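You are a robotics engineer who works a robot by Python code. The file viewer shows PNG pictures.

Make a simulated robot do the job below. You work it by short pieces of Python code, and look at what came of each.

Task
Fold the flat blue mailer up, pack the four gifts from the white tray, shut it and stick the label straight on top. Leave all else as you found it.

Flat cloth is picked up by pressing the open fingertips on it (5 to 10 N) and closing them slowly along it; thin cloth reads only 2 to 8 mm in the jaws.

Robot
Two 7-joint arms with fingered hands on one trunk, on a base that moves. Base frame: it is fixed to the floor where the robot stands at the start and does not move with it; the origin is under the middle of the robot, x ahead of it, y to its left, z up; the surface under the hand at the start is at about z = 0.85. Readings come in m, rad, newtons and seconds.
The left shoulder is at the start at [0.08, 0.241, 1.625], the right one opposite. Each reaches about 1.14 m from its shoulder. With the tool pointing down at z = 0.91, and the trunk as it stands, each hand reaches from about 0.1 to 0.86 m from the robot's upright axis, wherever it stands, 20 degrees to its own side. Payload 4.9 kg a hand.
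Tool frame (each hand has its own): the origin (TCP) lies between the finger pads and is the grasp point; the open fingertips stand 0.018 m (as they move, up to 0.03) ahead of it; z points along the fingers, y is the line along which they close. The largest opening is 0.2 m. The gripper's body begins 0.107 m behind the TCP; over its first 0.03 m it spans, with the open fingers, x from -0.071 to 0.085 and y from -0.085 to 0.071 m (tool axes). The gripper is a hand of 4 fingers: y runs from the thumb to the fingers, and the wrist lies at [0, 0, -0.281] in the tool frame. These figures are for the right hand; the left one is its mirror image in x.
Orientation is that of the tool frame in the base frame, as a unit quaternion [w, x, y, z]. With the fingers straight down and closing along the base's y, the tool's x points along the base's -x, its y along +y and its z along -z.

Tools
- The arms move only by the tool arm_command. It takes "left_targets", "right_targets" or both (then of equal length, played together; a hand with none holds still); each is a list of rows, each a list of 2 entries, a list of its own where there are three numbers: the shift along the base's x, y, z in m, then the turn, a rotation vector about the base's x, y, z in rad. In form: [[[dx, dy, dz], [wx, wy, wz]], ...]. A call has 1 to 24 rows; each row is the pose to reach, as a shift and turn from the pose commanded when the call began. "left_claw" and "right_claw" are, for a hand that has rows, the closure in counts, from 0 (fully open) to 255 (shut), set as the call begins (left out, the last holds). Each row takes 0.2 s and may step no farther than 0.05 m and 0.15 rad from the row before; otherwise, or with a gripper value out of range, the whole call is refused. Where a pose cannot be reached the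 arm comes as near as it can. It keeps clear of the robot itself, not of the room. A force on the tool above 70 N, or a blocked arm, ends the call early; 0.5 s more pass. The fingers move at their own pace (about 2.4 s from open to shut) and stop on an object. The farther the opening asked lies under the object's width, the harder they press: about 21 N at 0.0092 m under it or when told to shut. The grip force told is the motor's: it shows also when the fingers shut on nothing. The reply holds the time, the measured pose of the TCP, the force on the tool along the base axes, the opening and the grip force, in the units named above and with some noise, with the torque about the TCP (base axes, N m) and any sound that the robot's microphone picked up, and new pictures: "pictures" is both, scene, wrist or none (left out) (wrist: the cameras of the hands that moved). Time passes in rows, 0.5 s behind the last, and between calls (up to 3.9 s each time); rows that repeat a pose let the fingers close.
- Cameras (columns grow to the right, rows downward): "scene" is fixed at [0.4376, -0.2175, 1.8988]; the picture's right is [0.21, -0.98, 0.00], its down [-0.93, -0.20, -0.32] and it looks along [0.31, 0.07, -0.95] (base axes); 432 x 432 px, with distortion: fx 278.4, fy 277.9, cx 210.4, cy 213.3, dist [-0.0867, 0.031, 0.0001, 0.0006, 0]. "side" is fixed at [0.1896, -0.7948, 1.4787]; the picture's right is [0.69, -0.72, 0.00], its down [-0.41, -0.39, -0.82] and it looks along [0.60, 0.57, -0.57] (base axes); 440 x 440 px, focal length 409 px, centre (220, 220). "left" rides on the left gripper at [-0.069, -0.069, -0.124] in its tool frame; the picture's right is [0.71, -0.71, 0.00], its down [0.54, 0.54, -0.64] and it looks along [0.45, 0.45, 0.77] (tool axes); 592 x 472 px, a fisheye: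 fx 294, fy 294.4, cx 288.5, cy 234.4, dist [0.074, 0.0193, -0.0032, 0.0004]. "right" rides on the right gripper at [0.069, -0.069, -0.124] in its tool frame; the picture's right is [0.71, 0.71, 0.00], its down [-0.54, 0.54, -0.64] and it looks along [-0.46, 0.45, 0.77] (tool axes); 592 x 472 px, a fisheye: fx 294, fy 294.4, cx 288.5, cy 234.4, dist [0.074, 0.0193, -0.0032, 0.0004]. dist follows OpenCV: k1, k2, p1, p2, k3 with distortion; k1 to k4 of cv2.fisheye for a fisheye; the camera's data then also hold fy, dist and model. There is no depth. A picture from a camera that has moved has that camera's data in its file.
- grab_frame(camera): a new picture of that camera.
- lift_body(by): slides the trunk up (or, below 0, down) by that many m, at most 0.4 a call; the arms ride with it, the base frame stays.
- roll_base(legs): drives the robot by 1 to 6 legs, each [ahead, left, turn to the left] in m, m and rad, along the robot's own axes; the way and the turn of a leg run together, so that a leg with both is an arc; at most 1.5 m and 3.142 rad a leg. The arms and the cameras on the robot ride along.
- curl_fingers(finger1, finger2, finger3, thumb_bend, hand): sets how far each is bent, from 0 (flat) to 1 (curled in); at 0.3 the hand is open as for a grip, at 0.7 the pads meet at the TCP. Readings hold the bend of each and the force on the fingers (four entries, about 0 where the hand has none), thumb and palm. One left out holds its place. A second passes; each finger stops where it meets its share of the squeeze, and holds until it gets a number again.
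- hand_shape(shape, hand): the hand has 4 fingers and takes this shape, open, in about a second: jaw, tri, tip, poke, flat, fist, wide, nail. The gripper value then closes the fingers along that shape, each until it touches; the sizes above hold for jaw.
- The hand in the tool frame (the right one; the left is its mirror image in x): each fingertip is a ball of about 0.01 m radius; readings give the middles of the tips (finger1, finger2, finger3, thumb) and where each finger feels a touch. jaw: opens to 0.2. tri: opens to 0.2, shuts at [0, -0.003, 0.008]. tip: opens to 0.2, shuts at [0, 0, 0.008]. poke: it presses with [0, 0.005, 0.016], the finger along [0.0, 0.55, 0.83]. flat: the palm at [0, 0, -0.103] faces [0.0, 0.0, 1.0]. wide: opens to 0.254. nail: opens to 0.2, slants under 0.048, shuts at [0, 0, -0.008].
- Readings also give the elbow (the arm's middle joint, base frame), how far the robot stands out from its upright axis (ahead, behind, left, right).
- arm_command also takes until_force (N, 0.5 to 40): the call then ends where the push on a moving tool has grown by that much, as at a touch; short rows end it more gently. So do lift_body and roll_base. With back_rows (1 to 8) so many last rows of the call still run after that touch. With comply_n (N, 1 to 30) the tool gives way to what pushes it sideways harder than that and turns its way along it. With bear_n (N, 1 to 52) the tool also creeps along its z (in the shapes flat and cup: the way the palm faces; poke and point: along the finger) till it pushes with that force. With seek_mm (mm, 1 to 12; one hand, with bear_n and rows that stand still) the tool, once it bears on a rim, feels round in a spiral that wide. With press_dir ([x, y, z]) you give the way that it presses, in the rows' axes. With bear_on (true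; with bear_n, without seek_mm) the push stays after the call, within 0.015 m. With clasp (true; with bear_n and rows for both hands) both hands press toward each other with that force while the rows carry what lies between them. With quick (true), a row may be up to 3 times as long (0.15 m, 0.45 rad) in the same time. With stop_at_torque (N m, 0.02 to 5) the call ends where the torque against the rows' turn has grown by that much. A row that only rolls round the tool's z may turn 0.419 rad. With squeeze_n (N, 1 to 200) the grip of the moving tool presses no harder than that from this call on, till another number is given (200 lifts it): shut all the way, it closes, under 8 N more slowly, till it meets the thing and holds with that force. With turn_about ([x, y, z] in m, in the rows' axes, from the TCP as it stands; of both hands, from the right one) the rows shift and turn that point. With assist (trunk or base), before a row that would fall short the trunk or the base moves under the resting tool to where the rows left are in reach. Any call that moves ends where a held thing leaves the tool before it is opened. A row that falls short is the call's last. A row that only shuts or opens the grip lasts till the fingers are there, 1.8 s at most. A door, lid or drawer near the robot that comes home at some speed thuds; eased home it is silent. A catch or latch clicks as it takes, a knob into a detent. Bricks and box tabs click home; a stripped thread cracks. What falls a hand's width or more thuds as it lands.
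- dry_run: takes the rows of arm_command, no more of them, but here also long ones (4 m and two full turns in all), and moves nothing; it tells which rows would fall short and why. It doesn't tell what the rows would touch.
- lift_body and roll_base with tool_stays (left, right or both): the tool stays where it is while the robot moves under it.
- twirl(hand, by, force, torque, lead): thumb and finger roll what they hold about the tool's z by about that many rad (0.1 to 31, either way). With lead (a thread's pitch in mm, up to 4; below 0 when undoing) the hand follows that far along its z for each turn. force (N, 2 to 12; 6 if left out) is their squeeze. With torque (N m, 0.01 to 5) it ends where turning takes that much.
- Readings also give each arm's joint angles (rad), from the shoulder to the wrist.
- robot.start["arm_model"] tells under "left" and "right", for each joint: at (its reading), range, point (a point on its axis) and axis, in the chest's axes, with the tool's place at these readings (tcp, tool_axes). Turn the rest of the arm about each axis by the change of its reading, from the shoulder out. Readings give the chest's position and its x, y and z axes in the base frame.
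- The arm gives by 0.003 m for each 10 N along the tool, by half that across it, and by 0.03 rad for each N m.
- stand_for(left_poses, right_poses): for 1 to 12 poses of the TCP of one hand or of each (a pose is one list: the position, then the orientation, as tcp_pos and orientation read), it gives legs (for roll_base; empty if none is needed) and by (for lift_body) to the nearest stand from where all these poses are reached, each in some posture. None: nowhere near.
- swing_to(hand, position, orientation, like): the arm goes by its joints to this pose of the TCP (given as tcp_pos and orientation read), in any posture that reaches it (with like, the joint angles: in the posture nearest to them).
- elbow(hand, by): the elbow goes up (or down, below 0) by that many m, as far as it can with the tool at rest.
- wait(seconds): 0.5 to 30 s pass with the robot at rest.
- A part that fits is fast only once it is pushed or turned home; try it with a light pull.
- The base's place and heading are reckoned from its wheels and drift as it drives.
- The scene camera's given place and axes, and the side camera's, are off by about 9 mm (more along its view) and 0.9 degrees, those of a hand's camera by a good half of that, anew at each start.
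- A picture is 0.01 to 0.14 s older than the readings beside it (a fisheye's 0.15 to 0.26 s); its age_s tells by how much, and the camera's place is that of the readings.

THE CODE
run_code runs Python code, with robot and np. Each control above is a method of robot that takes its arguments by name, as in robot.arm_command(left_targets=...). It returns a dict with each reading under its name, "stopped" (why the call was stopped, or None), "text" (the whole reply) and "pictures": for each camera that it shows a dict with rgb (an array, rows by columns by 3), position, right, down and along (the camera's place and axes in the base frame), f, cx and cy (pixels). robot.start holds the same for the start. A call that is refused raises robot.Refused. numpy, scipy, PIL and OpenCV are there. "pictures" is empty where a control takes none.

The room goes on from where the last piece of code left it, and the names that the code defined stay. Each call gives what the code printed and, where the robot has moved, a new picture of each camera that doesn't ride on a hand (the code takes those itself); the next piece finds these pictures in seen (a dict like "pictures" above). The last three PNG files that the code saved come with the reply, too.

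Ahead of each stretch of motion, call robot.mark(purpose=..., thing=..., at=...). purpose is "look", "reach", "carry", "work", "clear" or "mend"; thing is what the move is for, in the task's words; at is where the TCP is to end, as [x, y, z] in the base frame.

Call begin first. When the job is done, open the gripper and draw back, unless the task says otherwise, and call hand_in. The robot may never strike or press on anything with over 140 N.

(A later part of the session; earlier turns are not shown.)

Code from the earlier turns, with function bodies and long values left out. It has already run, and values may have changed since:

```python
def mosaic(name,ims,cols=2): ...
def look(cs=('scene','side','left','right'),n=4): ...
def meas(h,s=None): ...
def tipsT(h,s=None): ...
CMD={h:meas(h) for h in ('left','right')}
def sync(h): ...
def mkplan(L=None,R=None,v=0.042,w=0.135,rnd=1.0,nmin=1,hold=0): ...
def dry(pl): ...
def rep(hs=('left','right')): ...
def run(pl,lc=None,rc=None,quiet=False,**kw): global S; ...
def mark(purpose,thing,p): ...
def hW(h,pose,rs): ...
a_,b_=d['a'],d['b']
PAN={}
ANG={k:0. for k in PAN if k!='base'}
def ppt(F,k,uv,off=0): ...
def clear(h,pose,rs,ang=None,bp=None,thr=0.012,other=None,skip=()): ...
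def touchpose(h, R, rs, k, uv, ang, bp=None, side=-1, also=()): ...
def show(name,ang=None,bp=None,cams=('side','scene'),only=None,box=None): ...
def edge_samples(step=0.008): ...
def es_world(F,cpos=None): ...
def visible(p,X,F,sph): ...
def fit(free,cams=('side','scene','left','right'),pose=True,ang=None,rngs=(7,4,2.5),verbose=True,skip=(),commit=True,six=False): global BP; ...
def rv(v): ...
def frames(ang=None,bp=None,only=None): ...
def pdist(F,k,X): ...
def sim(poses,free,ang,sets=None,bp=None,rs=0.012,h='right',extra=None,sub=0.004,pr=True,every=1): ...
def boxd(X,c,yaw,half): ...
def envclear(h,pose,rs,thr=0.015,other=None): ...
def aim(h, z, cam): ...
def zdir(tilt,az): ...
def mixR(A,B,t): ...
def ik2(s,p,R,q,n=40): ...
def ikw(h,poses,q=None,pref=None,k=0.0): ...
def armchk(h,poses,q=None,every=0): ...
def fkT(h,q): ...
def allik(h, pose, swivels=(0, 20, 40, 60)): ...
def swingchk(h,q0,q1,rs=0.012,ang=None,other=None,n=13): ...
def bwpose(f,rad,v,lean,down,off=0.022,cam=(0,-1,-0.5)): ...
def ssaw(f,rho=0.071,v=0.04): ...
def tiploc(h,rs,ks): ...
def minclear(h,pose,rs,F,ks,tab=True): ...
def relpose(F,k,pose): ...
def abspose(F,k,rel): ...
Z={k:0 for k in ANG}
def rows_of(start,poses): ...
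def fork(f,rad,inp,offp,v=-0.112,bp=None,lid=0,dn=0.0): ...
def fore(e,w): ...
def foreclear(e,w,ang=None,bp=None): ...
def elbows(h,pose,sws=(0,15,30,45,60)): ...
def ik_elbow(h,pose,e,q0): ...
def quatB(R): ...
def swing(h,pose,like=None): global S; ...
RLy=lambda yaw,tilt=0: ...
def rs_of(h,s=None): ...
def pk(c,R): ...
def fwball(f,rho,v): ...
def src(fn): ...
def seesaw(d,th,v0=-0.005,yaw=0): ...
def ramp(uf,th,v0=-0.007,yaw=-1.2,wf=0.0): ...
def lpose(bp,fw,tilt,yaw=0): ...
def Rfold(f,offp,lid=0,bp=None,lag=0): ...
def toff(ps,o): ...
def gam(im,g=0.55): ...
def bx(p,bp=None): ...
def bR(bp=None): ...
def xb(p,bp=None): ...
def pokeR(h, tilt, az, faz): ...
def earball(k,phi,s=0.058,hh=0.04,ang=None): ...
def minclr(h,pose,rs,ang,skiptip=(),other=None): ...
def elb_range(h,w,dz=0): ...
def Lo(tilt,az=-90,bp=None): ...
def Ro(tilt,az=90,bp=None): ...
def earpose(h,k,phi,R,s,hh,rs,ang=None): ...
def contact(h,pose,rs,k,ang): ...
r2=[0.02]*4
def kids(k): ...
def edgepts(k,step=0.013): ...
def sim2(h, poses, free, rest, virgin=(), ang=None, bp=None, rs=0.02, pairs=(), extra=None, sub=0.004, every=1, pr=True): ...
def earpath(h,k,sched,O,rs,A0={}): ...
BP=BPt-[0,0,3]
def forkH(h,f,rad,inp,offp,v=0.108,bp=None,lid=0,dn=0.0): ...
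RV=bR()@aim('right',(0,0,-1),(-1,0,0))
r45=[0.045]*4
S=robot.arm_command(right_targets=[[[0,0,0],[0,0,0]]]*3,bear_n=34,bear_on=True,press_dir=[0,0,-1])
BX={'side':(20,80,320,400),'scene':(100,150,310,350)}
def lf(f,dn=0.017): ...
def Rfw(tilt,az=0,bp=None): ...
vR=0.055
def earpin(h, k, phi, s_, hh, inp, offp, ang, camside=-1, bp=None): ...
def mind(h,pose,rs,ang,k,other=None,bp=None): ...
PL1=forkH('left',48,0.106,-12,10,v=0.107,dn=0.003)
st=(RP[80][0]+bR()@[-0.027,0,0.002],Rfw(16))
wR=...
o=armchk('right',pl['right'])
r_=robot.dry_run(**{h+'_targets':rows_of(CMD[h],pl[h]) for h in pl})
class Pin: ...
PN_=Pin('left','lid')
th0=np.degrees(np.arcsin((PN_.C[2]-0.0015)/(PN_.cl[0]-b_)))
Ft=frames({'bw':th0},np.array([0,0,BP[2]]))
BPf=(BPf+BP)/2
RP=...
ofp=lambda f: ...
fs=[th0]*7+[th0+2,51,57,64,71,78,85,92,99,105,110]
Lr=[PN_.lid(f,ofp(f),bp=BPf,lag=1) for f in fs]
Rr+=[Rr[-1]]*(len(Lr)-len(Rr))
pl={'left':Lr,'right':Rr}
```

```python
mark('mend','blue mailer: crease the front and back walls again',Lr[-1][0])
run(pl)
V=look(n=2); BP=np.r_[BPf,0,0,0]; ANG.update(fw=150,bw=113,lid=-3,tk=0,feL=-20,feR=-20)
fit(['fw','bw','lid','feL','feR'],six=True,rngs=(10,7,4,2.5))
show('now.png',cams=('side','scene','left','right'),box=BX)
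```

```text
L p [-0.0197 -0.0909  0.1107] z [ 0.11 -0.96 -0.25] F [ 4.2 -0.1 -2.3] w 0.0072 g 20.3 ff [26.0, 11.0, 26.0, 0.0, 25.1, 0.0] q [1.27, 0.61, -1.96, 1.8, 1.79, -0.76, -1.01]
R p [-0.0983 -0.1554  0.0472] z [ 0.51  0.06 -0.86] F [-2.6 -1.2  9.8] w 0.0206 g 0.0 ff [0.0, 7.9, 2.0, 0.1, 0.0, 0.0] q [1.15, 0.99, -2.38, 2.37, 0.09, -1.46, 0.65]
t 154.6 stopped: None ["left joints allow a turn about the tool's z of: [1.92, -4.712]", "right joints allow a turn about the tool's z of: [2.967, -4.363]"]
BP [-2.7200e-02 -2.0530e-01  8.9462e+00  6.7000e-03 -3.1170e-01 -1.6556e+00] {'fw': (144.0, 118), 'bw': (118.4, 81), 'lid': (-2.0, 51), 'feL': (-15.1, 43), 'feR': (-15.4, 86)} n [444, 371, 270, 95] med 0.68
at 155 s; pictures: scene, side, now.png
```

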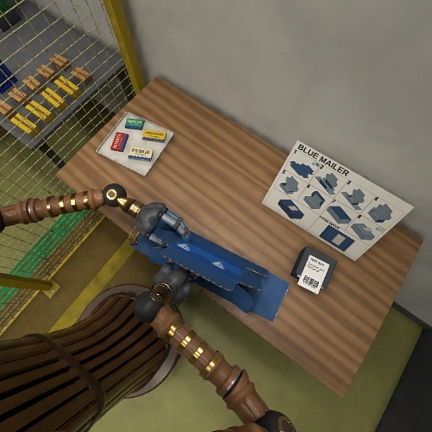

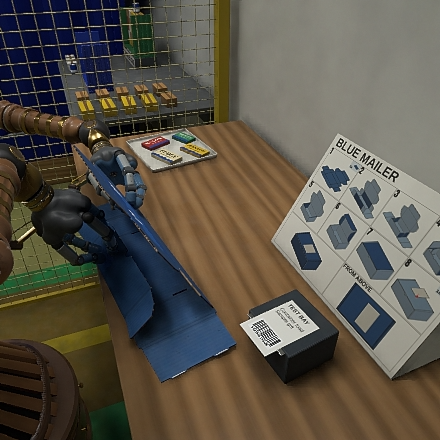

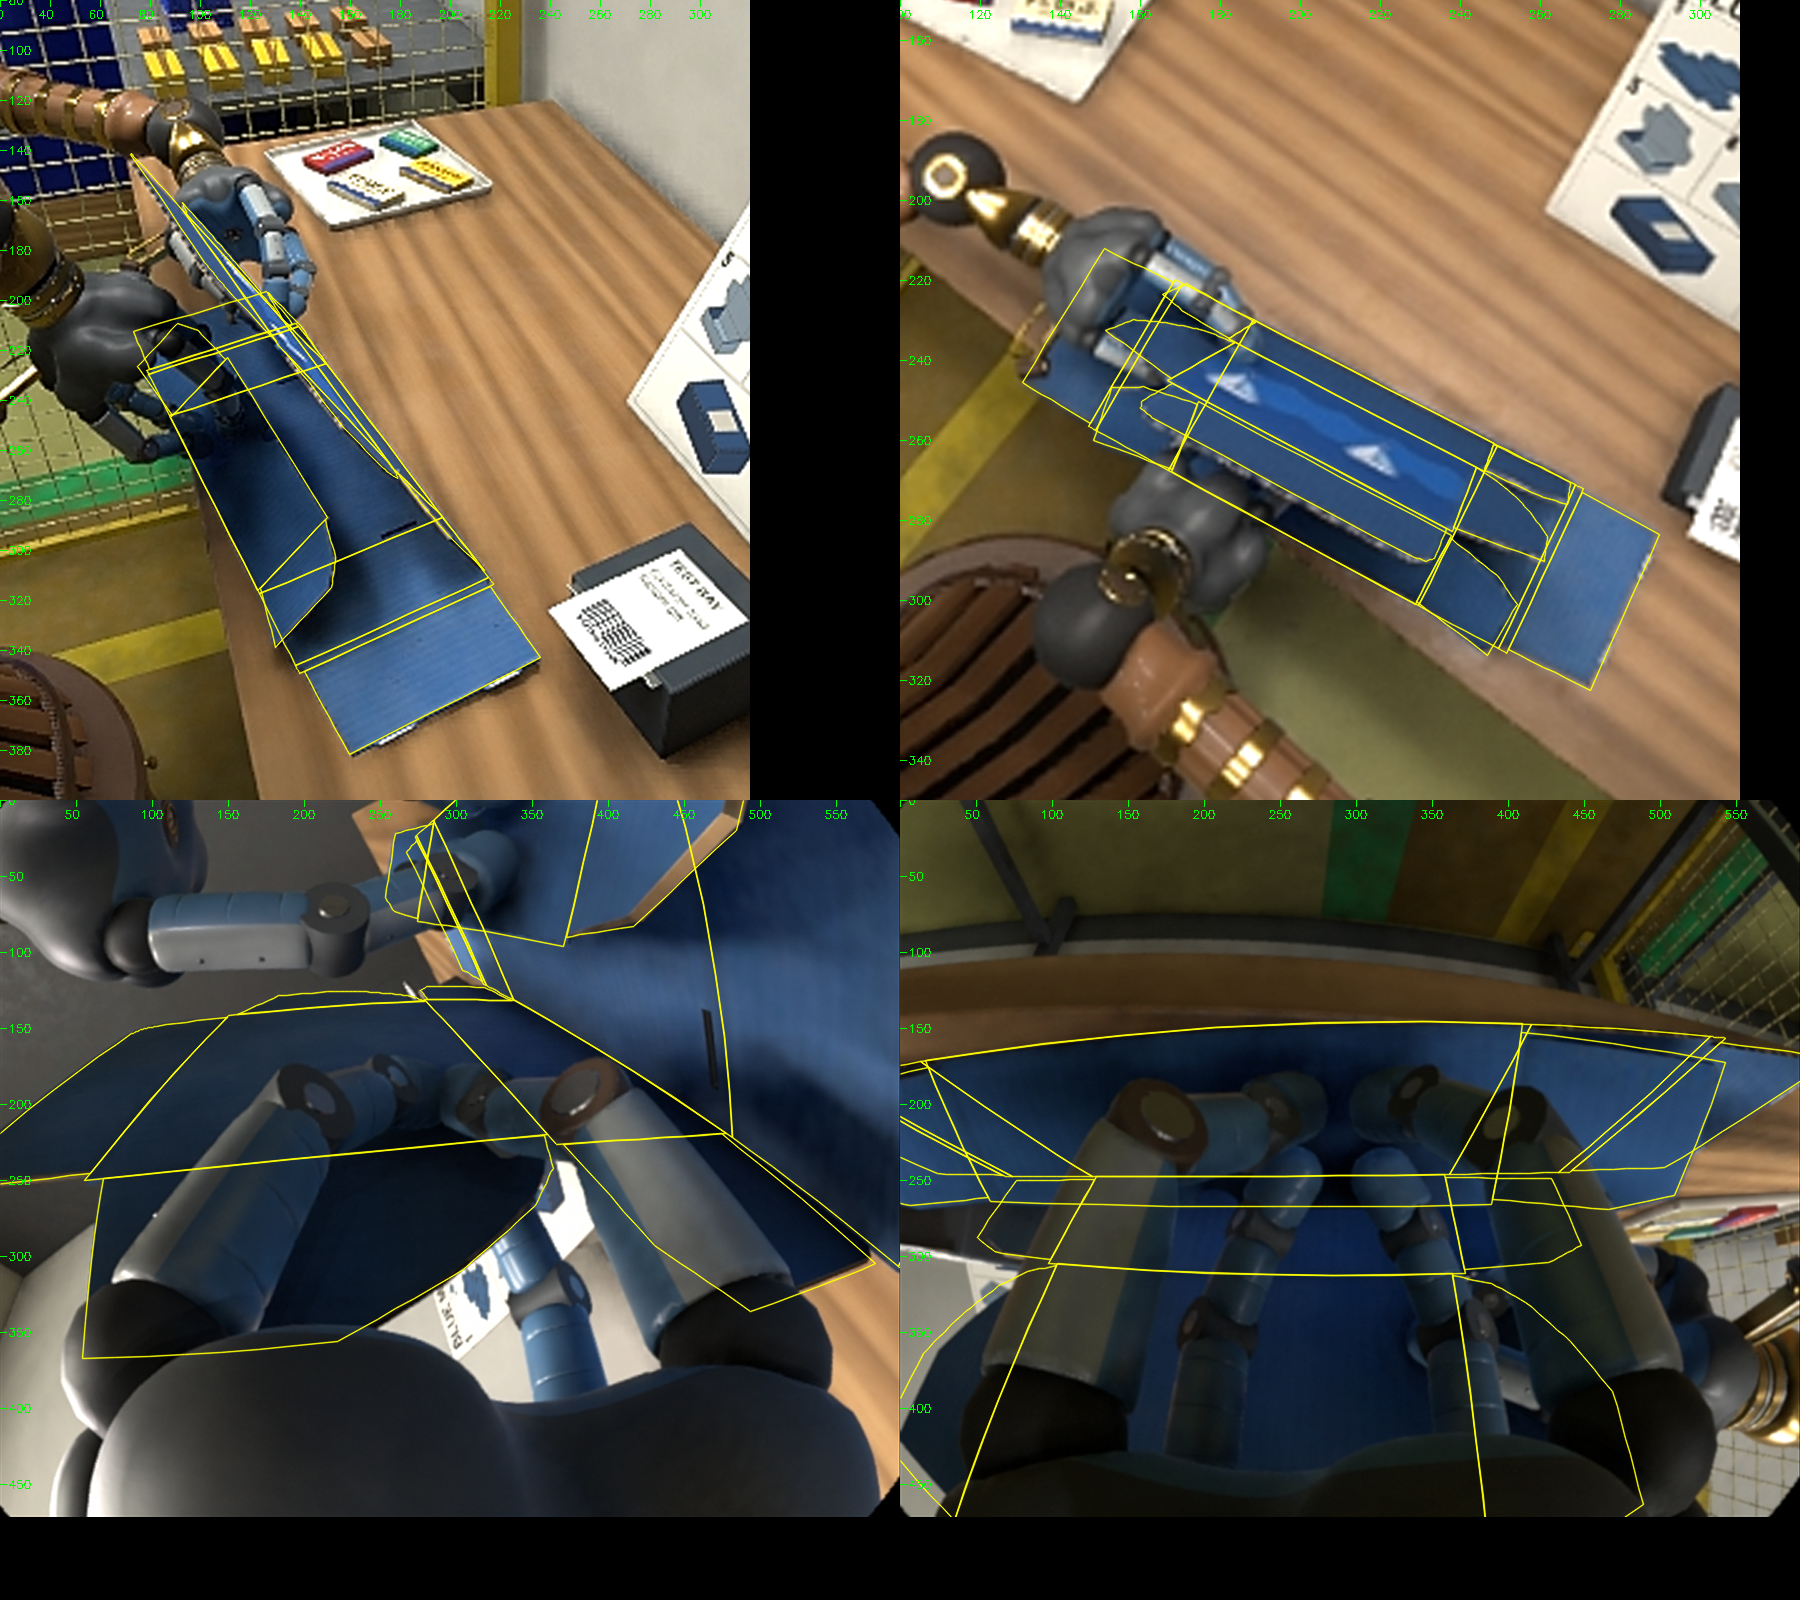

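```python
V=look()
rep()
print(BP, ANG)
import inspect
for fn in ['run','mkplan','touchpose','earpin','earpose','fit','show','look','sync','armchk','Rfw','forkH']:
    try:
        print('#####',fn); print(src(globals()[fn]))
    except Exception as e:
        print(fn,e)
```

```text
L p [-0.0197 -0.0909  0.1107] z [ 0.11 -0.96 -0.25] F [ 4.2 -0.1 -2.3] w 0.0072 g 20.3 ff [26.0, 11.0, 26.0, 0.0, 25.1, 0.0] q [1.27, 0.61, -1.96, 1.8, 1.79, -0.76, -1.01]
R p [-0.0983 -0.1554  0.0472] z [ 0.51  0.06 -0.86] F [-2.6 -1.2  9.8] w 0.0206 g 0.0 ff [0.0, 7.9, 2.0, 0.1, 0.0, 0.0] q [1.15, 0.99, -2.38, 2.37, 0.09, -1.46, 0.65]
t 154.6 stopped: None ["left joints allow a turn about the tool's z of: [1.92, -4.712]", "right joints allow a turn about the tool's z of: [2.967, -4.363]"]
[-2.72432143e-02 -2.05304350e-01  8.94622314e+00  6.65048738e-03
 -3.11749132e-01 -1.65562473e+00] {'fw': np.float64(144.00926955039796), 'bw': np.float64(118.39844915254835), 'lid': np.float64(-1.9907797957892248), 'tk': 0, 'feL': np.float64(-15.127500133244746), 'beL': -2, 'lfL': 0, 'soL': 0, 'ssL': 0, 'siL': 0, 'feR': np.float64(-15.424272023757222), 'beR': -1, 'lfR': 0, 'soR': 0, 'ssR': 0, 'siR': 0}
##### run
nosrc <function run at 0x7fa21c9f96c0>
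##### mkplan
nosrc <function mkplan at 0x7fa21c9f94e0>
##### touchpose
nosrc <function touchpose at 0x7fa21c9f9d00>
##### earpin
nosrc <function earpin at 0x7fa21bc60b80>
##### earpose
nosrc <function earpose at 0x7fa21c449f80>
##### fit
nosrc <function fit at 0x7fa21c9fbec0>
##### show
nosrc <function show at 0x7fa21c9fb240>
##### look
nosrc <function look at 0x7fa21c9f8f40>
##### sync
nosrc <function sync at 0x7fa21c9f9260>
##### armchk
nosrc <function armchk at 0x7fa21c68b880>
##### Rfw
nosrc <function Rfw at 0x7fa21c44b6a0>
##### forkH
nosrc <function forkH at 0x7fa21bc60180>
at 155 s; pictures: none, as the robot has not moved
```

```python
import inspect,types
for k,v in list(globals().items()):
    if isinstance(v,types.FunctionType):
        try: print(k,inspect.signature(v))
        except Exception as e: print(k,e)
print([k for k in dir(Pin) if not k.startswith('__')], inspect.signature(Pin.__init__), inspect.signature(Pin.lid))
print(PAN if len(str(PAN))<3000 else str(PAN)[:3000])
print(BX, Z)
show('a.png',ANG,BP,['scene','side'],box=BX)
```

```text
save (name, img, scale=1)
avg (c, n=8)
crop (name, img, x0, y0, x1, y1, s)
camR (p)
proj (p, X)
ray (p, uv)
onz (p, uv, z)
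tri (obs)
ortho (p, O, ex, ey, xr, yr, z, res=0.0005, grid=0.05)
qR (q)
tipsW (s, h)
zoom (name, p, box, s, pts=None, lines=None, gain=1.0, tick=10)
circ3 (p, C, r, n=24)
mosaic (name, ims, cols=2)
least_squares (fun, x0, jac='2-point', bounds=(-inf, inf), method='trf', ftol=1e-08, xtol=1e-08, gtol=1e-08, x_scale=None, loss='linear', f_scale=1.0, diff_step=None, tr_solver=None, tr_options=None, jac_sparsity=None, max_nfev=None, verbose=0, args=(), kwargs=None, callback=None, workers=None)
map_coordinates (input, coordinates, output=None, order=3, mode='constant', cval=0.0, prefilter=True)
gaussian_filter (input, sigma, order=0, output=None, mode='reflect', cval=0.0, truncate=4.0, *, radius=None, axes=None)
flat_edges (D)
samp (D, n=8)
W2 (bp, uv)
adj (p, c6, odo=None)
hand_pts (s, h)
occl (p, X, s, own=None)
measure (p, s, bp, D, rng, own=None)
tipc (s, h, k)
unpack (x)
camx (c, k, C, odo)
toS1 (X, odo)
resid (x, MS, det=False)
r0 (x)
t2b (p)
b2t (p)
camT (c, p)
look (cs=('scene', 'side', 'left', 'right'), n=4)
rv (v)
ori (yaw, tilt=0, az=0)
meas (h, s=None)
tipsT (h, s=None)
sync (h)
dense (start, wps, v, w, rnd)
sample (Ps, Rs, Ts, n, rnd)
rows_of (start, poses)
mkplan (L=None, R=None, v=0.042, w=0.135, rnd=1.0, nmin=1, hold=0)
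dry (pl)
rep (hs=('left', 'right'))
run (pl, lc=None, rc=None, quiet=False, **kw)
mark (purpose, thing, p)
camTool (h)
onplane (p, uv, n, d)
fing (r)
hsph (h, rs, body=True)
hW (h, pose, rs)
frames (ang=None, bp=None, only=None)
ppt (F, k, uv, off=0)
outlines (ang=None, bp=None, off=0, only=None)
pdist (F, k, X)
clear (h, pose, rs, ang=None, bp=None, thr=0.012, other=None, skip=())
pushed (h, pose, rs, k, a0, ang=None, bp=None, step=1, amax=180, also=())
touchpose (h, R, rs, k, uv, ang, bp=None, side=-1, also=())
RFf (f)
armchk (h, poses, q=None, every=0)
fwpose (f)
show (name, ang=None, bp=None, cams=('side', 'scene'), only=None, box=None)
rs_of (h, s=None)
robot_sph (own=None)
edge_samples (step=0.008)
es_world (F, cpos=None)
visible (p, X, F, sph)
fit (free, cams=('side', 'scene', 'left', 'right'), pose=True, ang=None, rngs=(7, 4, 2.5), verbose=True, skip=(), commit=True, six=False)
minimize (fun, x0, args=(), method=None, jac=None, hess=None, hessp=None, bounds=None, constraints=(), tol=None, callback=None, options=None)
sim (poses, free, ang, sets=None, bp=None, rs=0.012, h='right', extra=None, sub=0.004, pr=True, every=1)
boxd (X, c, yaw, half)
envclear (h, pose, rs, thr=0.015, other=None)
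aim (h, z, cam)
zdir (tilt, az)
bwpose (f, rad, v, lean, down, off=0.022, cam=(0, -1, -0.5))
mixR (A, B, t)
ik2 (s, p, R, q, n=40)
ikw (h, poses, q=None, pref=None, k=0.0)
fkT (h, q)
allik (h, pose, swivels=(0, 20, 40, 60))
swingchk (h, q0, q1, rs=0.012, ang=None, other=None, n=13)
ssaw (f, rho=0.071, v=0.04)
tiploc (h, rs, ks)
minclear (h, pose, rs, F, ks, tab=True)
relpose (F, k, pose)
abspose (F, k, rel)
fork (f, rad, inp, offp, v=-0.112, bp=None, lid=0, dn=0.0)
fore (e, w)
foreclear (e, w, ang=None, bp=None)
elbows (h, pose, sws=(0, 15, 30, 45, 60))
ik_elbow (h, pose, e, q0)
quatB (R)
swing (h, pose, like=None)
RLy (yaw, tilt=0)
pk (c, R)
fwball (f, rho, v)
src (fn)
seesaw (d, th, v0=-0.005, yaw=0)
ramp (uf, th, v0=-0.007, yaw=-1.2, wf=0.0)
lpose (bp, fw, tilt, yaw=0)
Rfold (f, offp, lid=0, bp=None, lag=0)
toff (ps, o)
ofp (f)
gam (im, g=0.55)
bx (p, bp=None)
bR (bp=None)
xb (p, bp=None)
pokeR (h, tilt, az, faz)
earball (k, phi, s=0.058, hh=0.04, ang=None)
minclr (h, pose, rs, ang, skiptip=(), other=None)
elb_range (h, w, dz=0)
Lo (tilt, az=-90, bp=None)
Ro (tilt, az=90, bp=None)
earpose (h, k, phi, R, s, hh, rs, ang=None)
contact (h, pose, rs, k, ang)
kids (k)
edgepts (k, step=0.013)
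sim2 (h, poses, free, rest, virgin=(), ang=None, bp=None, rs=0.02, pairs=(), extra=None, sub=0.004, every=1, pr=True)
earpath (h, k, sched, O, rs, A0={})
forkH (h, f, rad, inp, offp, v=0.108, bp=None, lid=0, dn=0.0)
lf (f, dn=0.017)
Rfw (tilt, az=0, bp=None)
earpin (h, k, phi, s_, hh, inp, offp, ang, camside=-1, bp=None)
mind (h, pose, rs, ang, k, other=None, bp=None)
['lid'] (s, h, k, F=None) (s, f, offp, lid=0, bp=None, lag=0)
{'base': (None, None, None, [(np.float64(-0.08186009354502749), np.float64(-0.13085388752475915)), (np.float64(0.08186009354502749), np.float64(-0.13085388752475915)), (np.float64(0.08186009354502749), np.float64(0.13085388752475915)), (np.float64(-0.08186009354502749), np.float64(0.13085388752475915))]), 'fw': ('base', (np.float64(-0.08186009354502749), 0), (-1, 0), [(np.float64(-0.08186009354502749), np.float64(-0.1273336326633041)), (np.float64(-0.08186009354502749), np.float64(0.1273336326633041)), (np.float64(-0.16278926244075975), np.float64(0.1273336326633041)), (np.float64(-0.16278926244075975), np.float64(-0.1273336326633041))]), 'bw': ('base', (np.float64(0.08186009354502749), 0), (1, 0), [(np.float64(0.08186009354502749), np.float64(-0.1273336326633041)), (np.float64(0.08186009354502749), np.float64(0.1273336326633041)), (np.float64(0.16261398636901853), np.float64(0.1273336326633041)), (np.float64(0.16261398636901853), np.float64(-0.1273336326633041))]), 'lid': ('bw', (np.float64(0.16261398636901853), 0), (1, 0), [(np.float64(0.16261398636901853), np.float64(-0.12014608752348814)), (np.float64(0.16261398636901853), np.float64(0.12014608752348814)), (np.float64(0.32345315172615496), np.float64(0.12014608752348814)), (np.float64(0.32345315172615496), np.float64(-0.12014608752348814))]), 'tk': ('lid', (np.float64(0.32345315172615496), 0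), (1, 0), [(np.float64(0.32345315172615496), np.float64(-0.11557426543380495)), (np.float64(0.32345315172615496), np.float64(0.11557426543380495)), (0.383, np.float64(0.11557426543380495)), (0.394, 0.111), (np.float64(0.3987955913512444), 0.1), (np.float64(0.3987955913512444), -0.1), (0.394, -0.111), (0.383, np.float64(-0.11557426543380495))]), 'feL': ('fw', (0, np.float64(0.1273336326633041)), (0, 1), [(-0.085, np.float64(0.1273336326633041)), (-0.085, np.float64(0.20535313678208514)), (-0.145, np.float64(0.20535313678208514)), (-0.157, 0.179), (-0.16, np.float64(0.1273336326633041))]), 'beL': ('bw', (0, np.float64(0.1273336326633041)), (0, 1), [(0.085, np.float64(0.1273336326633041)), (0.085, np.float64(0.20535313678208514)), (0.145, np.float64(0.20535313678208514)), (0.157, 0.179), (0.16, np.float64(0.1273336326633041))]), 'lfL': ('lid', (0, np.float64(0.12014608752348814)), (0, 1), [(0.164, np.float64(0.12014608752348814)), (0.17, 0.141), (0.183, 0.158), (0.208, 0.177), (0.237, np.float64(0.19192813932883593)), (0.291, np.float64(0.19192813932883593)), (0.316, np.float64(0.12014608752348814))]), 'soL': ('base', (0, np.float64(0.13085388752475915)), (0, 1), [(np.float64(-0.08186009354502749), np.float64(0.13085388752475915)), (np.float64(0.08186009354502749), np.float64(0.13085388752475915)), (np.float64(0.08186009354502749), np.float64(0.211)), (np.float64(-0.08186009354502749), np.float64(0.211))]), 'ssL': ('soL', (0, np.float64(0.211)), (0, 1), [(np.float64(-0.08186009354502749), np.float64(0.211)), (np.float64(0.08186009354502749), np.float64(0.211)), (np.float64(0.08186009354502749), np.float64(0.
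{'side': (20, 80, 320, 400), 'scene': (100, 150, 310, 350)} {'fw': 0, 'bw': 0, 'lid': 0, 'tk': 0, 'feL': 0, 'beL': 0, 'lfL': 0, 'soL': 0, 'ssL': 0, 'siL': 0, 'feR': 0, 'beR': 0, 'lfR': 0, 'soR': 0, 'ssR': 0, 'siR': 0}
at 155 s; pictures: a.png
```

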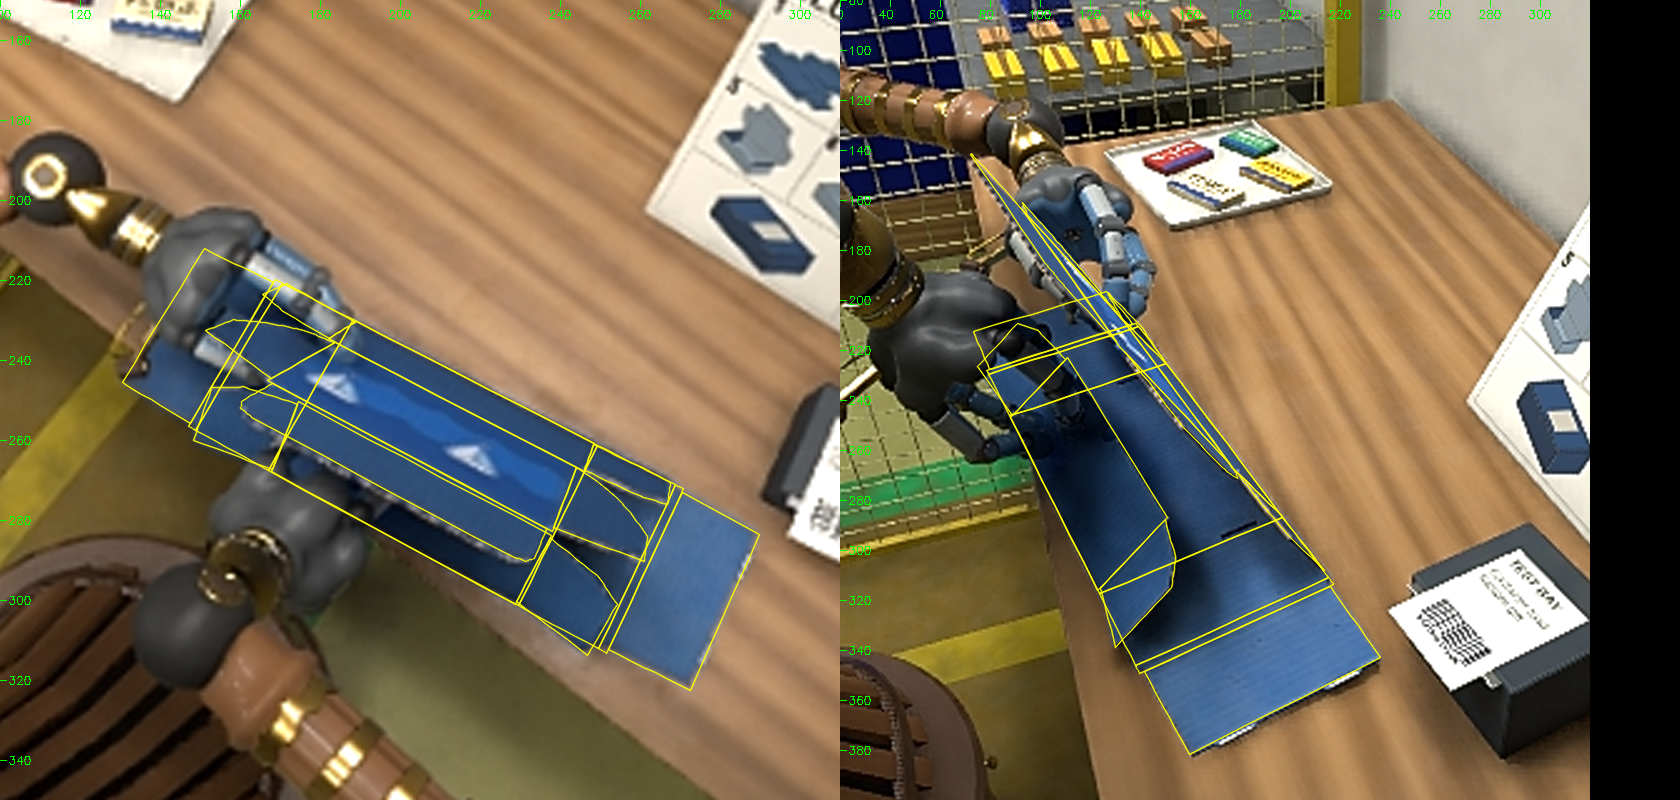

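```python
mosaic('b.png',[V['left']['rgb'],V['right']['rgb'],V['scene']['rgb'],V['side']['rgb']],cols=2)
print(CMD['left'][0],CMD['right'][0], meas('left')[0], meas('right')[0])
print(tipsT('right'))
print([xb(t).round(4) for t in tipsT('right')])
print([xb(t).round(4) for t in tipsT('left')])
print(type(V['left']['rgb']), V['left'].keys())
import dis
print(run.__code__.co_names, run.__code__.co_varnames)
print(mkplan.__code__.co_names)
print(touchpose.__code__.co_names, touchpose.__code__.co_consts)
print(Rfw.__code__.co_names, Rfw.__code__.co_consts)
print(r2,r45)
```

```text
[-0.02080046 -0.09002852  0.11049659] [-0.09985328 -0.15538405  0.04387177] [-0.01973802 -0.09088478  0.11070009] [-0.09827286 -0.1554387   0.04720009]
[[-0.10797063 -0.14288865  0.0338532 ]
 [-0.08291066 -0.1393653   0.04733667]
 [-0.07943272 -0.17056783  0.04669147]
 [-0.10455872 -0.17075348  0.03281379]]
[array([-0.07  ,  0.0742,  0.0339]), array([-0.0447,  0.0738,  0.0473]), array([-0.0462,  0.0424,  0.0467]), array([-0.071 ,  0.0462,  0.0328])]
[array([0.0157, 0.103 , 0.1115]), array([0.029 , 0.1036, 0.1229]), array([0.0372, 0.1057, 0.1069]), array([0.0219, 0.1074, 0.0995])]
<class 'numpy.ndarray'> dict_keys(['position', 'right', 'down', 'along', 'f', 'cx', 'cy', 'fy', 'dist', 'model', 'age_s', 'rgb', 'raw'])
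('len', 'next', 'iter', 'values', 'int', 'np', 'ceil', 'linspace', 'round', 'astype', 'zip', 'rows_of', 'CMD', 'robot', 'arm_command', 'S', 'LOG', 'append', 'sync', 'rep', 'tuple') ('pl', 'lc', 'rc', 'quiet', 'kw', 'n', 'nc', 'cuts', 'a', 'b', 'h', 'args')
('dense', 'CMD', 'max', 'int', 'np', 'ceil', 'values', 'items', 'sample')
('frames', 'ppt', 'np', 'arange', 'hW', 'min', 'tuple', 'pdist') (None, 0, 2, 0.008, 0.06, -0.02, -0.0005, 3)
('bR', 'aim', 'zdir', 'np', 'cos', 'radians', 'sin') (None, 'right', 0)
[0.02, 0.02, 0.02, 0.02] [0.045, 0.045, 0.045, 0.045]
at 155 s; pictures: b.png
```

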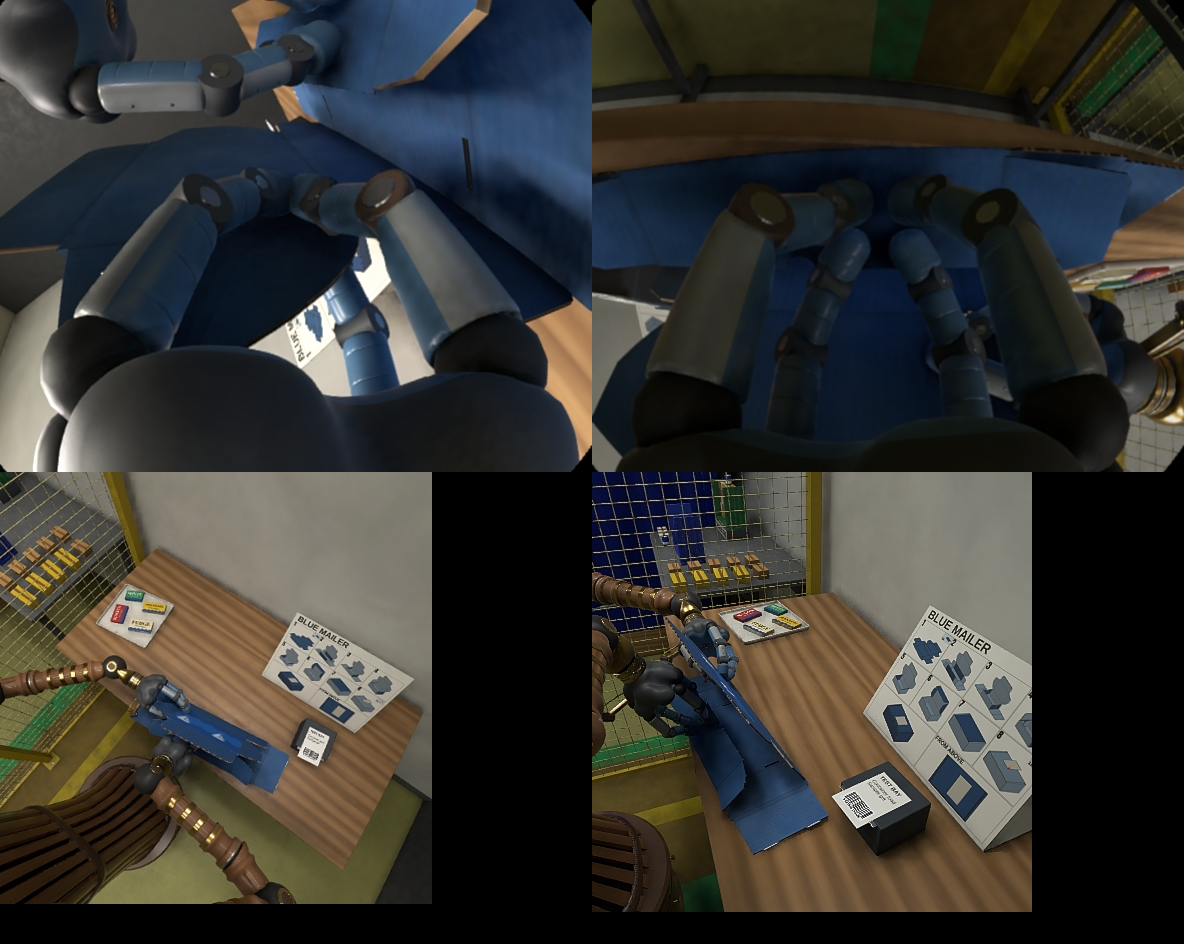

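```python
from scipy.spatial.transform import Rotation as Rot
BP6=BP.copy(); BP3=np.array(BP[:3])
print(vars(PN_).keys())
for f in (114,118,122,126,135,146):
    ps=PN_.lid(f,ofp(f),lid=0,bp=BP3)
    print(f,ps[0].round(4),np.degrees(np.linalg.norm(Rot.from_matrix(ps[1]@CMD['left'][1].T).as_rotvec())).round(1), ofp(f))
print(CMD['left'][0])
for f,tl in ((144,30),(135,28),(120,24),(105,20),(90,16),(78,16)):
    a=dict(ANG); a['fw']=f; a['feL']=a['feR']=-10
    ps=touchpose('right',Rfw(tl,0,BP3),r2,'fw',(-b_-0.055,0.055),a,BP3)
    print(f,ps[0].round(4), xb(ps[0],BP3).round(4), np.degrees(np.linalg.norm(Rot.from_matrix(ps[1]@CMD['right'][1].T).as_rotvec())).round(1))
print(CMD['right'][0], xb(CMD['right'][0],BP3))
print(Rfw(30,0,BP3).round(2)); print(CMD['right'][1].round(2))
```

```text
dict_keys(['h', 'k', 'cT', 'C', 'cl', 'Q', 'off'])
114 [-0.0124 -0.0905  0.1073] 5.2 -6.857142857142857
118 [-0.0194 -0.0915  0.1037] 9.0 -8.0
122 [-0.0262 -0.0926  0.0996] 13.1 -9.142857142857142
126 [-0.0327 -0.0936  0.095 ] 17.2 -10.458333333333334
135 [-0.046  -0.0955  0.0833] 26.9 -14.583333333333332
146 [-0.0596 -0.0976  0.0663] 38.9 -19.625
[-0.02080046 -0.09002852  0.11049659]
Traceback (most recent call last):
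  File "code131", line 11, in <module>
    print(f,ps[0].round(4), xb(ps[0],BP3).round(4), np.degrees(np.linalg.norm(Rot.from_matrix(ps[1]@CMD['right'][1].T).as_rotvec())).round(1))
                                                                                              ~~~~~^~~~~~~~~~~~~~~~~~
ValueError: matmul: Input operand 0 does not have enough dimensions (has 0, gufunc core with signature (n?,k),(k,m?)->(n?,m?) requires 1)
at 155 s; pictures: none, as the robot has not moved
```

```python
print(BPf)
for f in (108,110,112,114,116,118):
    ps=PN_.lid(f,ofp(f),lid=0,bp=BPf)
    print(f,ps[0].round(4),np.degrees(Rot.from_matrix(ps[1]@CMD['left'][1].T).as_rotvec()).round(1), ofp(f))
for f in (112,118):
    ps=PN_.lid(f,ofp(f),lid=0,bp=BP3)
    print(f,ps[0].round(4),np.degrees(Rot.from_matrix(ps[1]@CMD['left'][1].T).as_rotvec()).round(1), ofp(f))
print({k:v for k,v in vars(PN_).items()})
for f,tl in ((144,30),(135,28),(120,24),(105,20),(90,16),(78,16)):
    a=dict(ANG); a['fw']=f; a['feL']=a['feR']=-10
    ps=touchpose('right',Rfw(tl,0,BP3),r2,'fw',(-b_-0.055,0.055),a,BP3)
    print(f,ps)
F=frames(ANG,BP6)
ct=tipsT('left').mean(0)
print(F['lid'])
print(ct, xb(ct,BP3))
```

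```text
[-0.04755005 -0.20499601  6.66631573]
108 [-0.017  -0.0896  0.1118] [-0.3  1.   0.5] -5.142857142857142
110 [-0.0208 -0.09    0.1105] [ 0.1 -1.   0. ] -5.7142857142857135
112 [-0.0245 -0.0904  0.109 ] [ 0.5 -3.  -0.5] -6.285714285714286
114 [-0.0281 -0.0908  0.1073] [ 1.  -4.9 -1.1] -6.857142857142857
116 [-0.0317 -0.0912  0.1056] [ 1.5 -6.9 -1.6] -7.428571428571428
118 [-0.0352 -0.0916  0.1037] [ 2.  -8.8 -2.1] -8.0
112 [-0.0088 -0.0899  0.109 ] [ 0.6 -2.9  1.7] -6.285714285714286
118 [-0.0194 -0.0915  0.1037] [ 2.1 -8.8  0.2] -8.0
{'h': 'left', 'k': 'lid', 'cT': array([0.0014 , 0.00265, 0.00615]), 'C': array([ 0.1040976 , -0.08196635,  0.08313405]), 'cl': array([0.19830922, 0.10459357, 0.00042504]), 'Q': array([[-0.60726535,  0.75900671, -0.23481398],
       [ 0.27154066, -0.07947522, -0.95913991],
       [-0.74665552, -0.64621397, -0.15783864]]), 'off': np.float64(9.08146548442351)}
144 [-0.08507628 -0.15873124  0.05248714]
135 [-0.09417652 -0.16016383  0.05982882]
120 [-0.11110225 -0.16282832  0.06718976]
105 [-0.12915574 -0.16567034  0.06861394]
90 [-0.14946151 -0.16886693  0.06419009]
78 [-0.16733522 -0.17168065  0.05498361]
(array([[-0.46547571, -0.15542742, -0.87130631],
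       [-0.06837913,  0.98783233, -0.13968383],
       [ 0.88241524, -0.00544026, -0.47043995]]), array([ 0.08926858, -0.18736446, -0.06308174]))
[-0.01791183 -0.0976128   0.11020135] [0.02596469 0.10493035 0.11020135]
at 155 s; pictures: none, as the robot has not moved
```

```python
BP=BP3.copy()
def angd(A,B): return np.degrees(np.linalg.norm(Rot.from_matrix(A@B.T).as_rotvec()))
RV=bR()@aim('right',(0,0,-1),(-1,0,0))
print(angd(RV,Rfw(30)),angd(RV,Rfw(16)))
def fwp(f,tl,rho=0.045):
    a=dict(ANG); a['fw']=f; a['feL']=a['feR']=-10
    R=Rfw(tl,0,BP)
    return (touchpose('right',R,r2,'fw',(-b_-rho,0.055),a,BP),R)
Rw=[fwp(130,27)+(0.016,),fwp(112,22)+(0.018,),fwp(94,18)+(0.018,),fwp(78,15)+(0.018,),(bx((-0.158,0.0,0.06)),Rfw(12)),(bx((-0.15,-0.22,0.085)),Rfw(5)),(bx((-0.09,-0.305,0.11)),RV)]
for w_ in Rw: print(xb(w_[0]).round(3))
pl=mkplan(R=Rw)
n=len(pl['right']); print(n)
print(armchk('right',pl['right'],every=2))
for i,ps in enumerate(pl['right']):
    a=dict(ANG); a['fw']=79; a['feL']=a['feR']=-8
    out=[]
    for bwv in (115,126,146):
        a['bw']=bwv; a['lid']=0
        F=frames(a,BP); W=hW('right',ps,r2)
        out.append([round(float(mind('right',ps,r2,a,k)[0] if isinstance(mind('right',ps,r2,a,k),tuple) else mind('right',ps,r2,a,k)),3) for k in ('lid','tk','lfR')])
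    print(i,xb(ps[0]).round(3),out)
```

```text
29.999999999999996 16.0
[-0.071  0.055  0.055]
[-0.09   0.055  0.059]
[-0.11   0.055  0.056]
[-0.136  0.055  0.044]
[-0.158 -0.     0.06 ]
[-0.15  -0.22   0.085]
[-0.09  -0.305  0.11 ]
14
right forearm-trunk 0.356 ik err 0.0001 last q [ 1.41  1.66 -2.17  2.04  1.37 -1.   -0.26] elbow [-0.36 -0.7   0.62] max|v| 0.71 min elbow w 0.35
   [ 1.14  1.02 -2.33  2.39  0.22 -1.46  0.6 ] [-0.29 -0.59  0.35] [-0.23 -0.18  0.31] 0.0001
   [ 1.14  1.04 -2.3   2.42  0.38 -1.5   0.57] [-0.29 -0.59  0.35] [-0.23 -0.18  0.32] 0.0
   [ 1.19  1.07 -2.34  2.45  0.44 -1.49  0.56] [-0.3  -0.61  0.36] [-0.24 -0.2   0.32] 0.0
   [ 1.33  1.24 -2.34  2.48  0.58 -1.36  0.46] [-0.34 -0.66  0.43] [-0.23 -0.27  0.34] 0.0
   [ 1.43  1.4  -2.3   2.42  0.75 -1.19  0.29] [-0.38 -0.7   0.5 ] [-0.2  -0.35  0.35] 0.0
   [ 1.49  1.55 -2.26  2.32  0.96 -1.04  0.09] [-0.4  -0.71  0.57] [-0.17 -0.43  0.36] 0.0
   [ 1.44  1.64 -2.2   2.15  1.23 -0.99 -0.14] [-0.38 -0.71  0.61] [-0.11 -0.49  0.38] 0.0
[(array([ 1.14094356,  1.02075036, -2.32945428,  2.38890427,  0.21930137,
       -1.45790726,  0.59720983]), np.float64(0.00013152512917072532), array([-0.28880628, -0.5881496 ,  0.3455743 ]), array([-0.23311426, -0.17901928,  0.30529656])), (array([ 1.1399785 ,  1.03422838, -2.3049472 ,  2.40847207,  0.31470464,
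       -1.48020064,  0.57496643]), np.float64(2.6771545312735322e-06), array([-0.2862336 , -0.59112438,  0.351179  ]), array([-0.22984113, -0.18151125,  0.31729909])), (array([ 1.14214273,  1.03506534, -2.30186958,  2.41808629,  0.37684131,
       -1.50133711,  0.56975626]), np.float64(1.0317909444810107e-06), array([-0.28673956, -0.59172773,  0.35156929]), array([-0.23123665, -0.18172926,  0.32105428])), (array([ 1.15282007,  1.03731193, -2.31896311,  2.42475035,  0.40655247,
       -1.50729088,  0.57032452]), np.float64(9.384321261280142e-07), array([-0.29048566, -0.59418176,  0.35194467]), array([-0.23629089, -0.18415856,  0.31947465])), (array([ 1.19216959,  1.07152568, -2.34063758,  2.44555132,  0.4400055 ,
       -1.48870153,  0.55873579]), np.float64(3.0761908791509717e-06), array([-0.30083567, -0.60885317,  0.36417939]), array([-0.24036418, -0.20056902,  0.32225378])), (array([ 1.25838939,  1.14612395, -2.34871751,  2.47109222,  0.49972407,
       -1.43706895,  0.52004157]), np.float64(1.2979209021374648e-05), array([-0.31847341, -0.63545976,  0.39282082]), array([-0.23812523, -0.23317209,  0.33101829])), (array([ 1.32686741,  1.23608973, -2.33872297,  2.47611033,  0.57689346,
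       -1.35960423,  0.45626073]), np.float64(1.9499033242943362e-05), array([-0.3390952 , -0.66204013,  0.42944279]), array([-0.22873776, -0.27237503,  0.3394794 ])), (array([ 1.38343962,  1.32253579, -2.31837723,  2.4563227 ,  0.66264085,
       -1.27320269,  0.37695668]), np.float64(1.658289276806071e-05), array([-0.35817684, -0.68230643,  0.46629916]), array([-0.21478374, -0.31222362,  0.3455166 ])), (array([ 1.42958436,  1.40384098, -2.29717088,  2.42324465,  0.75460551,
       -1.18934308,  0.28839661]), np.float64(1.5008417518745835e-05), array([-0.3752229 , -0.69686334,  0.50200449]), array([-0.20048711, -0.35211359,  0.35125191])), (array([ 1.46533791,  1.47898223, -2.27842575,  2.37864623,  0.8522404 ,
       -1.11111623,  0.19113167]), np.float64(1.543136413872471e-05), array([-0.38929058, -0.70647536,  0.53560869]), array([-0.18616968, -0.39199973,  0.35684036])), (array([ 1.48519296,  1.54564023, -2.25956934,  2.3208383 ,  0.96053385,
       -1.04429409,  0.08610576]), np.float64(3.2393406891558505e-05), array([-0.39715227, -0.71157087,  0.56584093]), array([-0.16925074, -0.43054014,  0.3628796 ])), (array([ 1.47562107,  1.59943137, -2.23207861,  2.24344373,  1.09044797,
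       -1.00140394, -0.024151  ]), np.float64(1.214717229908991e-06), array([-0.39212374, -0.71208378,  0.59079454]), array([-0.1426025 , -0.46409431,  0.37090753])), (array([ 1.443084  ,  1.6381341 , -2.19933971,  2.14700148,  1.23268636,
       -0.98796403, -0.13988374]), np.float64(1.469085943782005e-06), array([-0.37702445, -0.70914304,  0.60923848]), array([-0.10662525, -0.49281728,  0.38077317])), (array([ 1.40684907,  1.66185544, -2.1695263 ,  2.03898569,  1.36568751,
       -0.99975164, -0.2607419 ]), np.float64(1.0133644524142014e-06), array([-0.36059129, -0.70485335,  0.6208952 ]), array([-0.06874963, -0.52056452,  0.39073436]))]
0 [-0.075  0.057  0.053] [[-0.013, -0.013, -0.013], [-0.013, -0.013, -0.013], [-0.03, -0.025, -0.03]]
1 [-0.09   0.055  0.057] [[-0.004, -0.004, -0.004], [-0.004, -0.004, -0.004], [-0.029, -0.024, -0.029]]
2 [-0.108  0.055  0.055] [[-0.013, -0.013, -0.013], [-0.013, -0.013, -0.013], [-0.031, -0.026, -0.031]]
3 [-0.124  0.053  0.05 ] [[-0.008, -0.008, -0.008], [-0.008, -0.008, -0.008], [-0.021, -0.016, -0.021]]
4 [-0.14   0.038  0.05 ] [[0.006, 0.006, 0.006], [0.006, 0.006, 0.006], [-0.024, -0.019, -0.024]]
5 [-0.152  0.005  0.057] [[0.018, 0.018, 0.018], [0.018, 0.018, 0.018], [-0.02, -0.015, -0.02]]
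6 [-0.156 -0.035  0.064] [[0.023, 0.023, 0.023], [0.023, 0.023, 0.023], [-0.014, -0.009, -0.014]]
7 [-0.155 -0.076  0.069] [[0.022, 0.022, 0.022], [0.022, 0.022, 0.022], [-0.013, -0.01, -0.013]]
8 [-0.154 -0.118  0.073] [[0.021, 0.021, 0.021], [0.018, 0.021, 0.018], [-0.015, -0.012, -0.015]]
9 [-0.152 -0.16   0.078] [[0.018, 0.018, 0.018], [0.018, 0.018, 0.018], [-0.011, -0.013, -0.013]]
10 [-0.148 -0.2    0.083] [[0.016, 0.016, 0.016], [0.016, 0.016, 0.016], [-0.002, -0.002, 0.003]]
11 [-0.135 -0.238  0.091] [[0.02, 0.02, 0.02], [0.02, 0.02, 0.02], [0.004, 0.004, 0.009]]
12 [-0.114 -0.272  0.1  ] [[0.048, 0.048, 0.048], [0.035, 0.035, 0.04], [0.036, 0.036, 0.041]]
13 [-0.09  -0.305  0.11 ] [[0.069, 0.069, 0.074], [0.056, 0.056, 0.061], [0.075, 0.075, 0.08]]
at 155 s; pictures: none, as the robot has not moved
```

```python
W=hW('right',pl['right'][0],r2)
print(type(W), [ (type(x), getattr(x,'shape',None)) for x in W] if isinstance(W,tuple) else (W.shape if hasattr(W,'shape') else W[:3]))
F=frames(ANG,BP)
print(list(F.keys()))
print(pdist(F,'lid',np.array([[0,-0.2,0.1],[0,-0.2,0.2]])))
print(clear('right',pl['right'][0],r2,ANG,BP,thr=0.05))
for x in (W if isinstance(W,tuple) else [W]): print(np.round(x,3) if not isinstance(x,list) or not isinstance(x[0],str) else x)
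```

```text
<class 'numpy.ndarray'> (82, 5)
['base', 'fw', 'bw', 'lid', 'tk', 'feL', 'beL', 'lfL', 'soL', 'ssL', 'siL', 'feR', 'beR', 'lfR', 'soR', 'ssR', 'siR']
[0.00036212 0.04111339]
{'base': (25, 'f1 tip'), 'fw': (14, 'f2 tip'), 'lid': (44, 'palm'), 'tk': (43, 'palm'), 'feL': (50, 'f2 tip'), 'table': (28, 'th tip')}
[[-1.98e-01 -1.38e-01  1.44e-01  1.40e-02  0.00e+00]
 [-1.95e-01 -1.36e-01  1.33e-01  1.40e-02  0.00e+00]
 [-1.91e-01 -1.35e-01  1.22e-01  1.40e-02  0.00e+00]
 [-1.87e-01 -1.33e-01  1.11e-01  1.40e-02  0.00e+00]
 [-1.83e-01 -1.31e-01  1.00e-01  1.40e-02  0.00e+00]
 [-1.80e-01 -1.29e-01  8.90e-02  1.40e-02  0.00e+00]
 [-1.76e-01 -1.27e-01  7.80e-02  1.40e-02  0.00e+00]
 [-1.76e-01 -1.27e-01  7.80e-02  1.20e-02  1.00e+00]
 [-1.69e-01 -1.30e-01  7.30e-02  1.20e-02  1.00e+00]
 [-1.62e-01 -1.33e-01  6.80e-02  1.20e-02  1.00e+00]
 [-1.54e-01 -1.36e-01  6.40e-02  1.20e-02  1.00e+00]
 [-1.47e-01 -1.39e-01  5.90e-02  1.20e-02  1.00e+00]
 [-1.47e-01 -1.39e-01  5.90e-02  1.20e-02  2.00e+00]
 [-1.41e-01 -1.41e-01  5.40e-02  1.20e-02  2.00e+00]
 [-1.34e-01 -1.44e-01  4.90e-02  1.20e-02  2.00e+00]
 [-1.28e-01 -1.46e-01  4.50e-02  1.20e-02  2.00e+00]
 [-1.21e-01 -1.48e-01  4.00e-02  1.20e-02  2.00e+00]
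 [-1.36e-01 -1.29e-01  1.75e-01  1.40e-02  3.00e+00]
 [-1.30e-01 -1.27e-01  1.65e-01  1.40e-02  3.00e+00]
 [-1.24e-01 -1.25e-01  1.55e-01  1.40e-02  3.00e+00]
 [-1.18e-01 -1.23e-01  1.46e-01  1.40e-02  3.00e+00]
 [-1.12e-01 -1.20e-01  1.36e-01  1.40e-02  3.00e+00]
 [-1.06e-01 -1.18e-01  1.26e-01  1.40e-02  3.00e+00]
 [-1.00e-01 -1.16e-01  1.16e-01  1.40e-02  3.00e+00]
 [-1.00e-01 -1.16e-01  1.16e-01  1.20e-02  4.00e+00]
 [-9.90e-02 -1.20e-01  1.08e-01  1.20e-02  4.00e+00]
 [-9.90e-02 -1.24e-01  1.00e-01  1.20e-02  4.00e+00]
 [-9.90e-02 -1.28e-01  9.10e-02  1.20e-02  4.00e+00]
 [-9.80e-02 -1.31e-01  8.30e-02  1.20e-02  4.00e+00]
 [-9.80e-02 -1.31e-01  8.30e-02  1.20e-02  5.00e+00]
 [-9.80e-02 -1.35e-01  7.50e-02  1.20e-02  5.00e+00]
 [-9.70e-02 -1.38e-01  6.80e-02  1.20e-02  5.00e+00]
 [-9.70e-02 -1.41e-01  6.00e-02  1.20e-02  5.00e+00]
 [-9.60e-02 -1.45e-01  5.30e-02  1.20e-02  5.00e+00]
 [-1.25e-01 -1.99e-01  1.75e-01  1.40e-02  6.00e+00]
 [-1.19e-01 -1.99e-01  1.65e-01  1.40e-02  6.00e+00]
 [-1.13e-01 -2.00e-01  1.55e-01  1.40e-02  6.00e+00]
 [-1.06e-01 -2.00e-01  1.46e-01  1.40e-02  6.00e+00]
 [-1.00e-01 -2.00e-01  1.36e-01  1.40e-02  6.00e+00]
 [-9.40e-02 -2.01e-01  1.26e-01  1.40e-02  6.00e+00]
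 [-8.70e-02 -2.01e-01  1.16e-01  1.40e-02  6.00e+00]
 [-8.70e-02 -2.01e-01  1.16e-01  1.20e-02  7.00e+00]
 [-8.80e-02 -1.97e-01  1.08e-01  1.20e-02  7.00e+00]
 [-8.90e-02 -1.94e-01  1.00e-01  1.20e-02  7.00e+00]
 [-8.90e-02 -1.90e-01  9.10e-02  1.20e-02  7.00e+00]
 [-9.00e-02 -1.86e-01  8.30e-02  1.20e-02  7.00e+00]
 [-9.00e-02 -1.86e-01  8.30e-02  1.20e-02  8.00e+00]
 [-9.10e-02 -1.83e-01  7.60e-02  1.20e-02  8.00e+00]
 [-9.10e-02 -1.79e-01  6.80e-02  1.20e-02  8.00e+00]
 [-9.20e-02 -1.76e-01  6.00e-02  1.20e-02  8.00e+00]
 [-9.20e-02 -1.73e-01  5.30e-02  1.20e-02  8.00e+00]
 [-1.88e-01 -2.08e-01  1.44e-01  1.40e-02  9.00e+00]
 [-1.84e-01 -2.09e-01  1.33e-01  1.40e-02  9.00e+00]
 [-1.80e-01 -2.10e-01  1.22e-01  1.40e-02  9.00e+00]
 [-1.76e-01 -2.10e-01  1.11e-01  1.40e-02  9.00e+00]
 [-1.72e-01 -2.11e-01  1.00e-01  1.40e-02  9.00e+00]
 [-1.68e-01 -2.12e-01  8.90e-02  1.40e-02  9.00e+00]
 [-1.63e-01 -2.12e-01  7.80e-02  1.40e-02  9.00e+00]
 [-1.63e-01 -2.12e-01  7.80e-02  1.20e-02  1.00e+01]
 [-1.57e-01 -2.08e-01  7.30e-02  1.20e-02  1.00e+01]
 [-1.51e-01 -2.03e-01  6.90e-02  1.20e-02  1.00e+01]
 [-1.45e-01 -1.98e-01  6.40e-02  1.20e-02  1.00e+01]
 [-1.39e-01 -1.93e-01  5.90e-02  1.20e-02  1.00e+01]
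 [-1.39e-01 -1.93e-01  5.90e-02  1.20e-02  1.10e+01]
 [-1.34e-01 -1.89e-01  5.40e-02  1.20e-02  1.10e+01]
 [-1.28e-01 -1.85e-01  4.90e-02  1.20e-02  1.10e+01]
 [-1.23e-01 -1.81e-01  4.50e-02  1.20e-02  1.10e+01]
 [-1.17e-01 -1.76e-01  4.00e-02  1.20e-02  1.10e+01]
 [-1.99e-01 -1.46e-01  1.64e-01  3.00e-02  1.20e+01]
 [-1.49e-01 -1.38e-01  1.89e-01  3.00e-02  1.20e+01]
 [-1.41e-01 -1.94e-01  1.89e-01  3.00e-02  1.20e+01]
 [-1.91e-01 -2.02e-01  1.64e-01  3.00e-02  1.20e+01]
 [-1.76e-01 -1.31e-01  1.76e-01  3.00e-02  1.20e+01]
 [-2.05e-01 -1.75e-01  1.59e-01  3.00e-02  1.20e+01]
 [-1.35e-01 -1.65e-01  1.94e-01  3.00e-02  1.20e+01]
 [-1.64e-01 -2.09e-01  1.76e-01  3.00e-02  1.20e+01]
 [-1.82e-01 -1.72e-01  2.01e-01  5.00e-02  1.20e+01]
 [-2.02e-01 -1.75e-01  2.42e-01  4.00e-02  1.30e+01]
 [-2.17e-01 -1.77e-01  2.73e-01  4.00e-02  1.30e+01]
 [-2.33e-01 -1.79e-01  3.05e-01  5.20e-02  1.30e+01]
 [-2.57e-01 -1.83e-01  1.25e-01  1.70e-02  1.40e+01]
 [-2.51e-01 -1.82e-01  1.50e-01  1.00e-02  1.40e+01]]
at 155 s; pictures: none, as the robot has not moved
```

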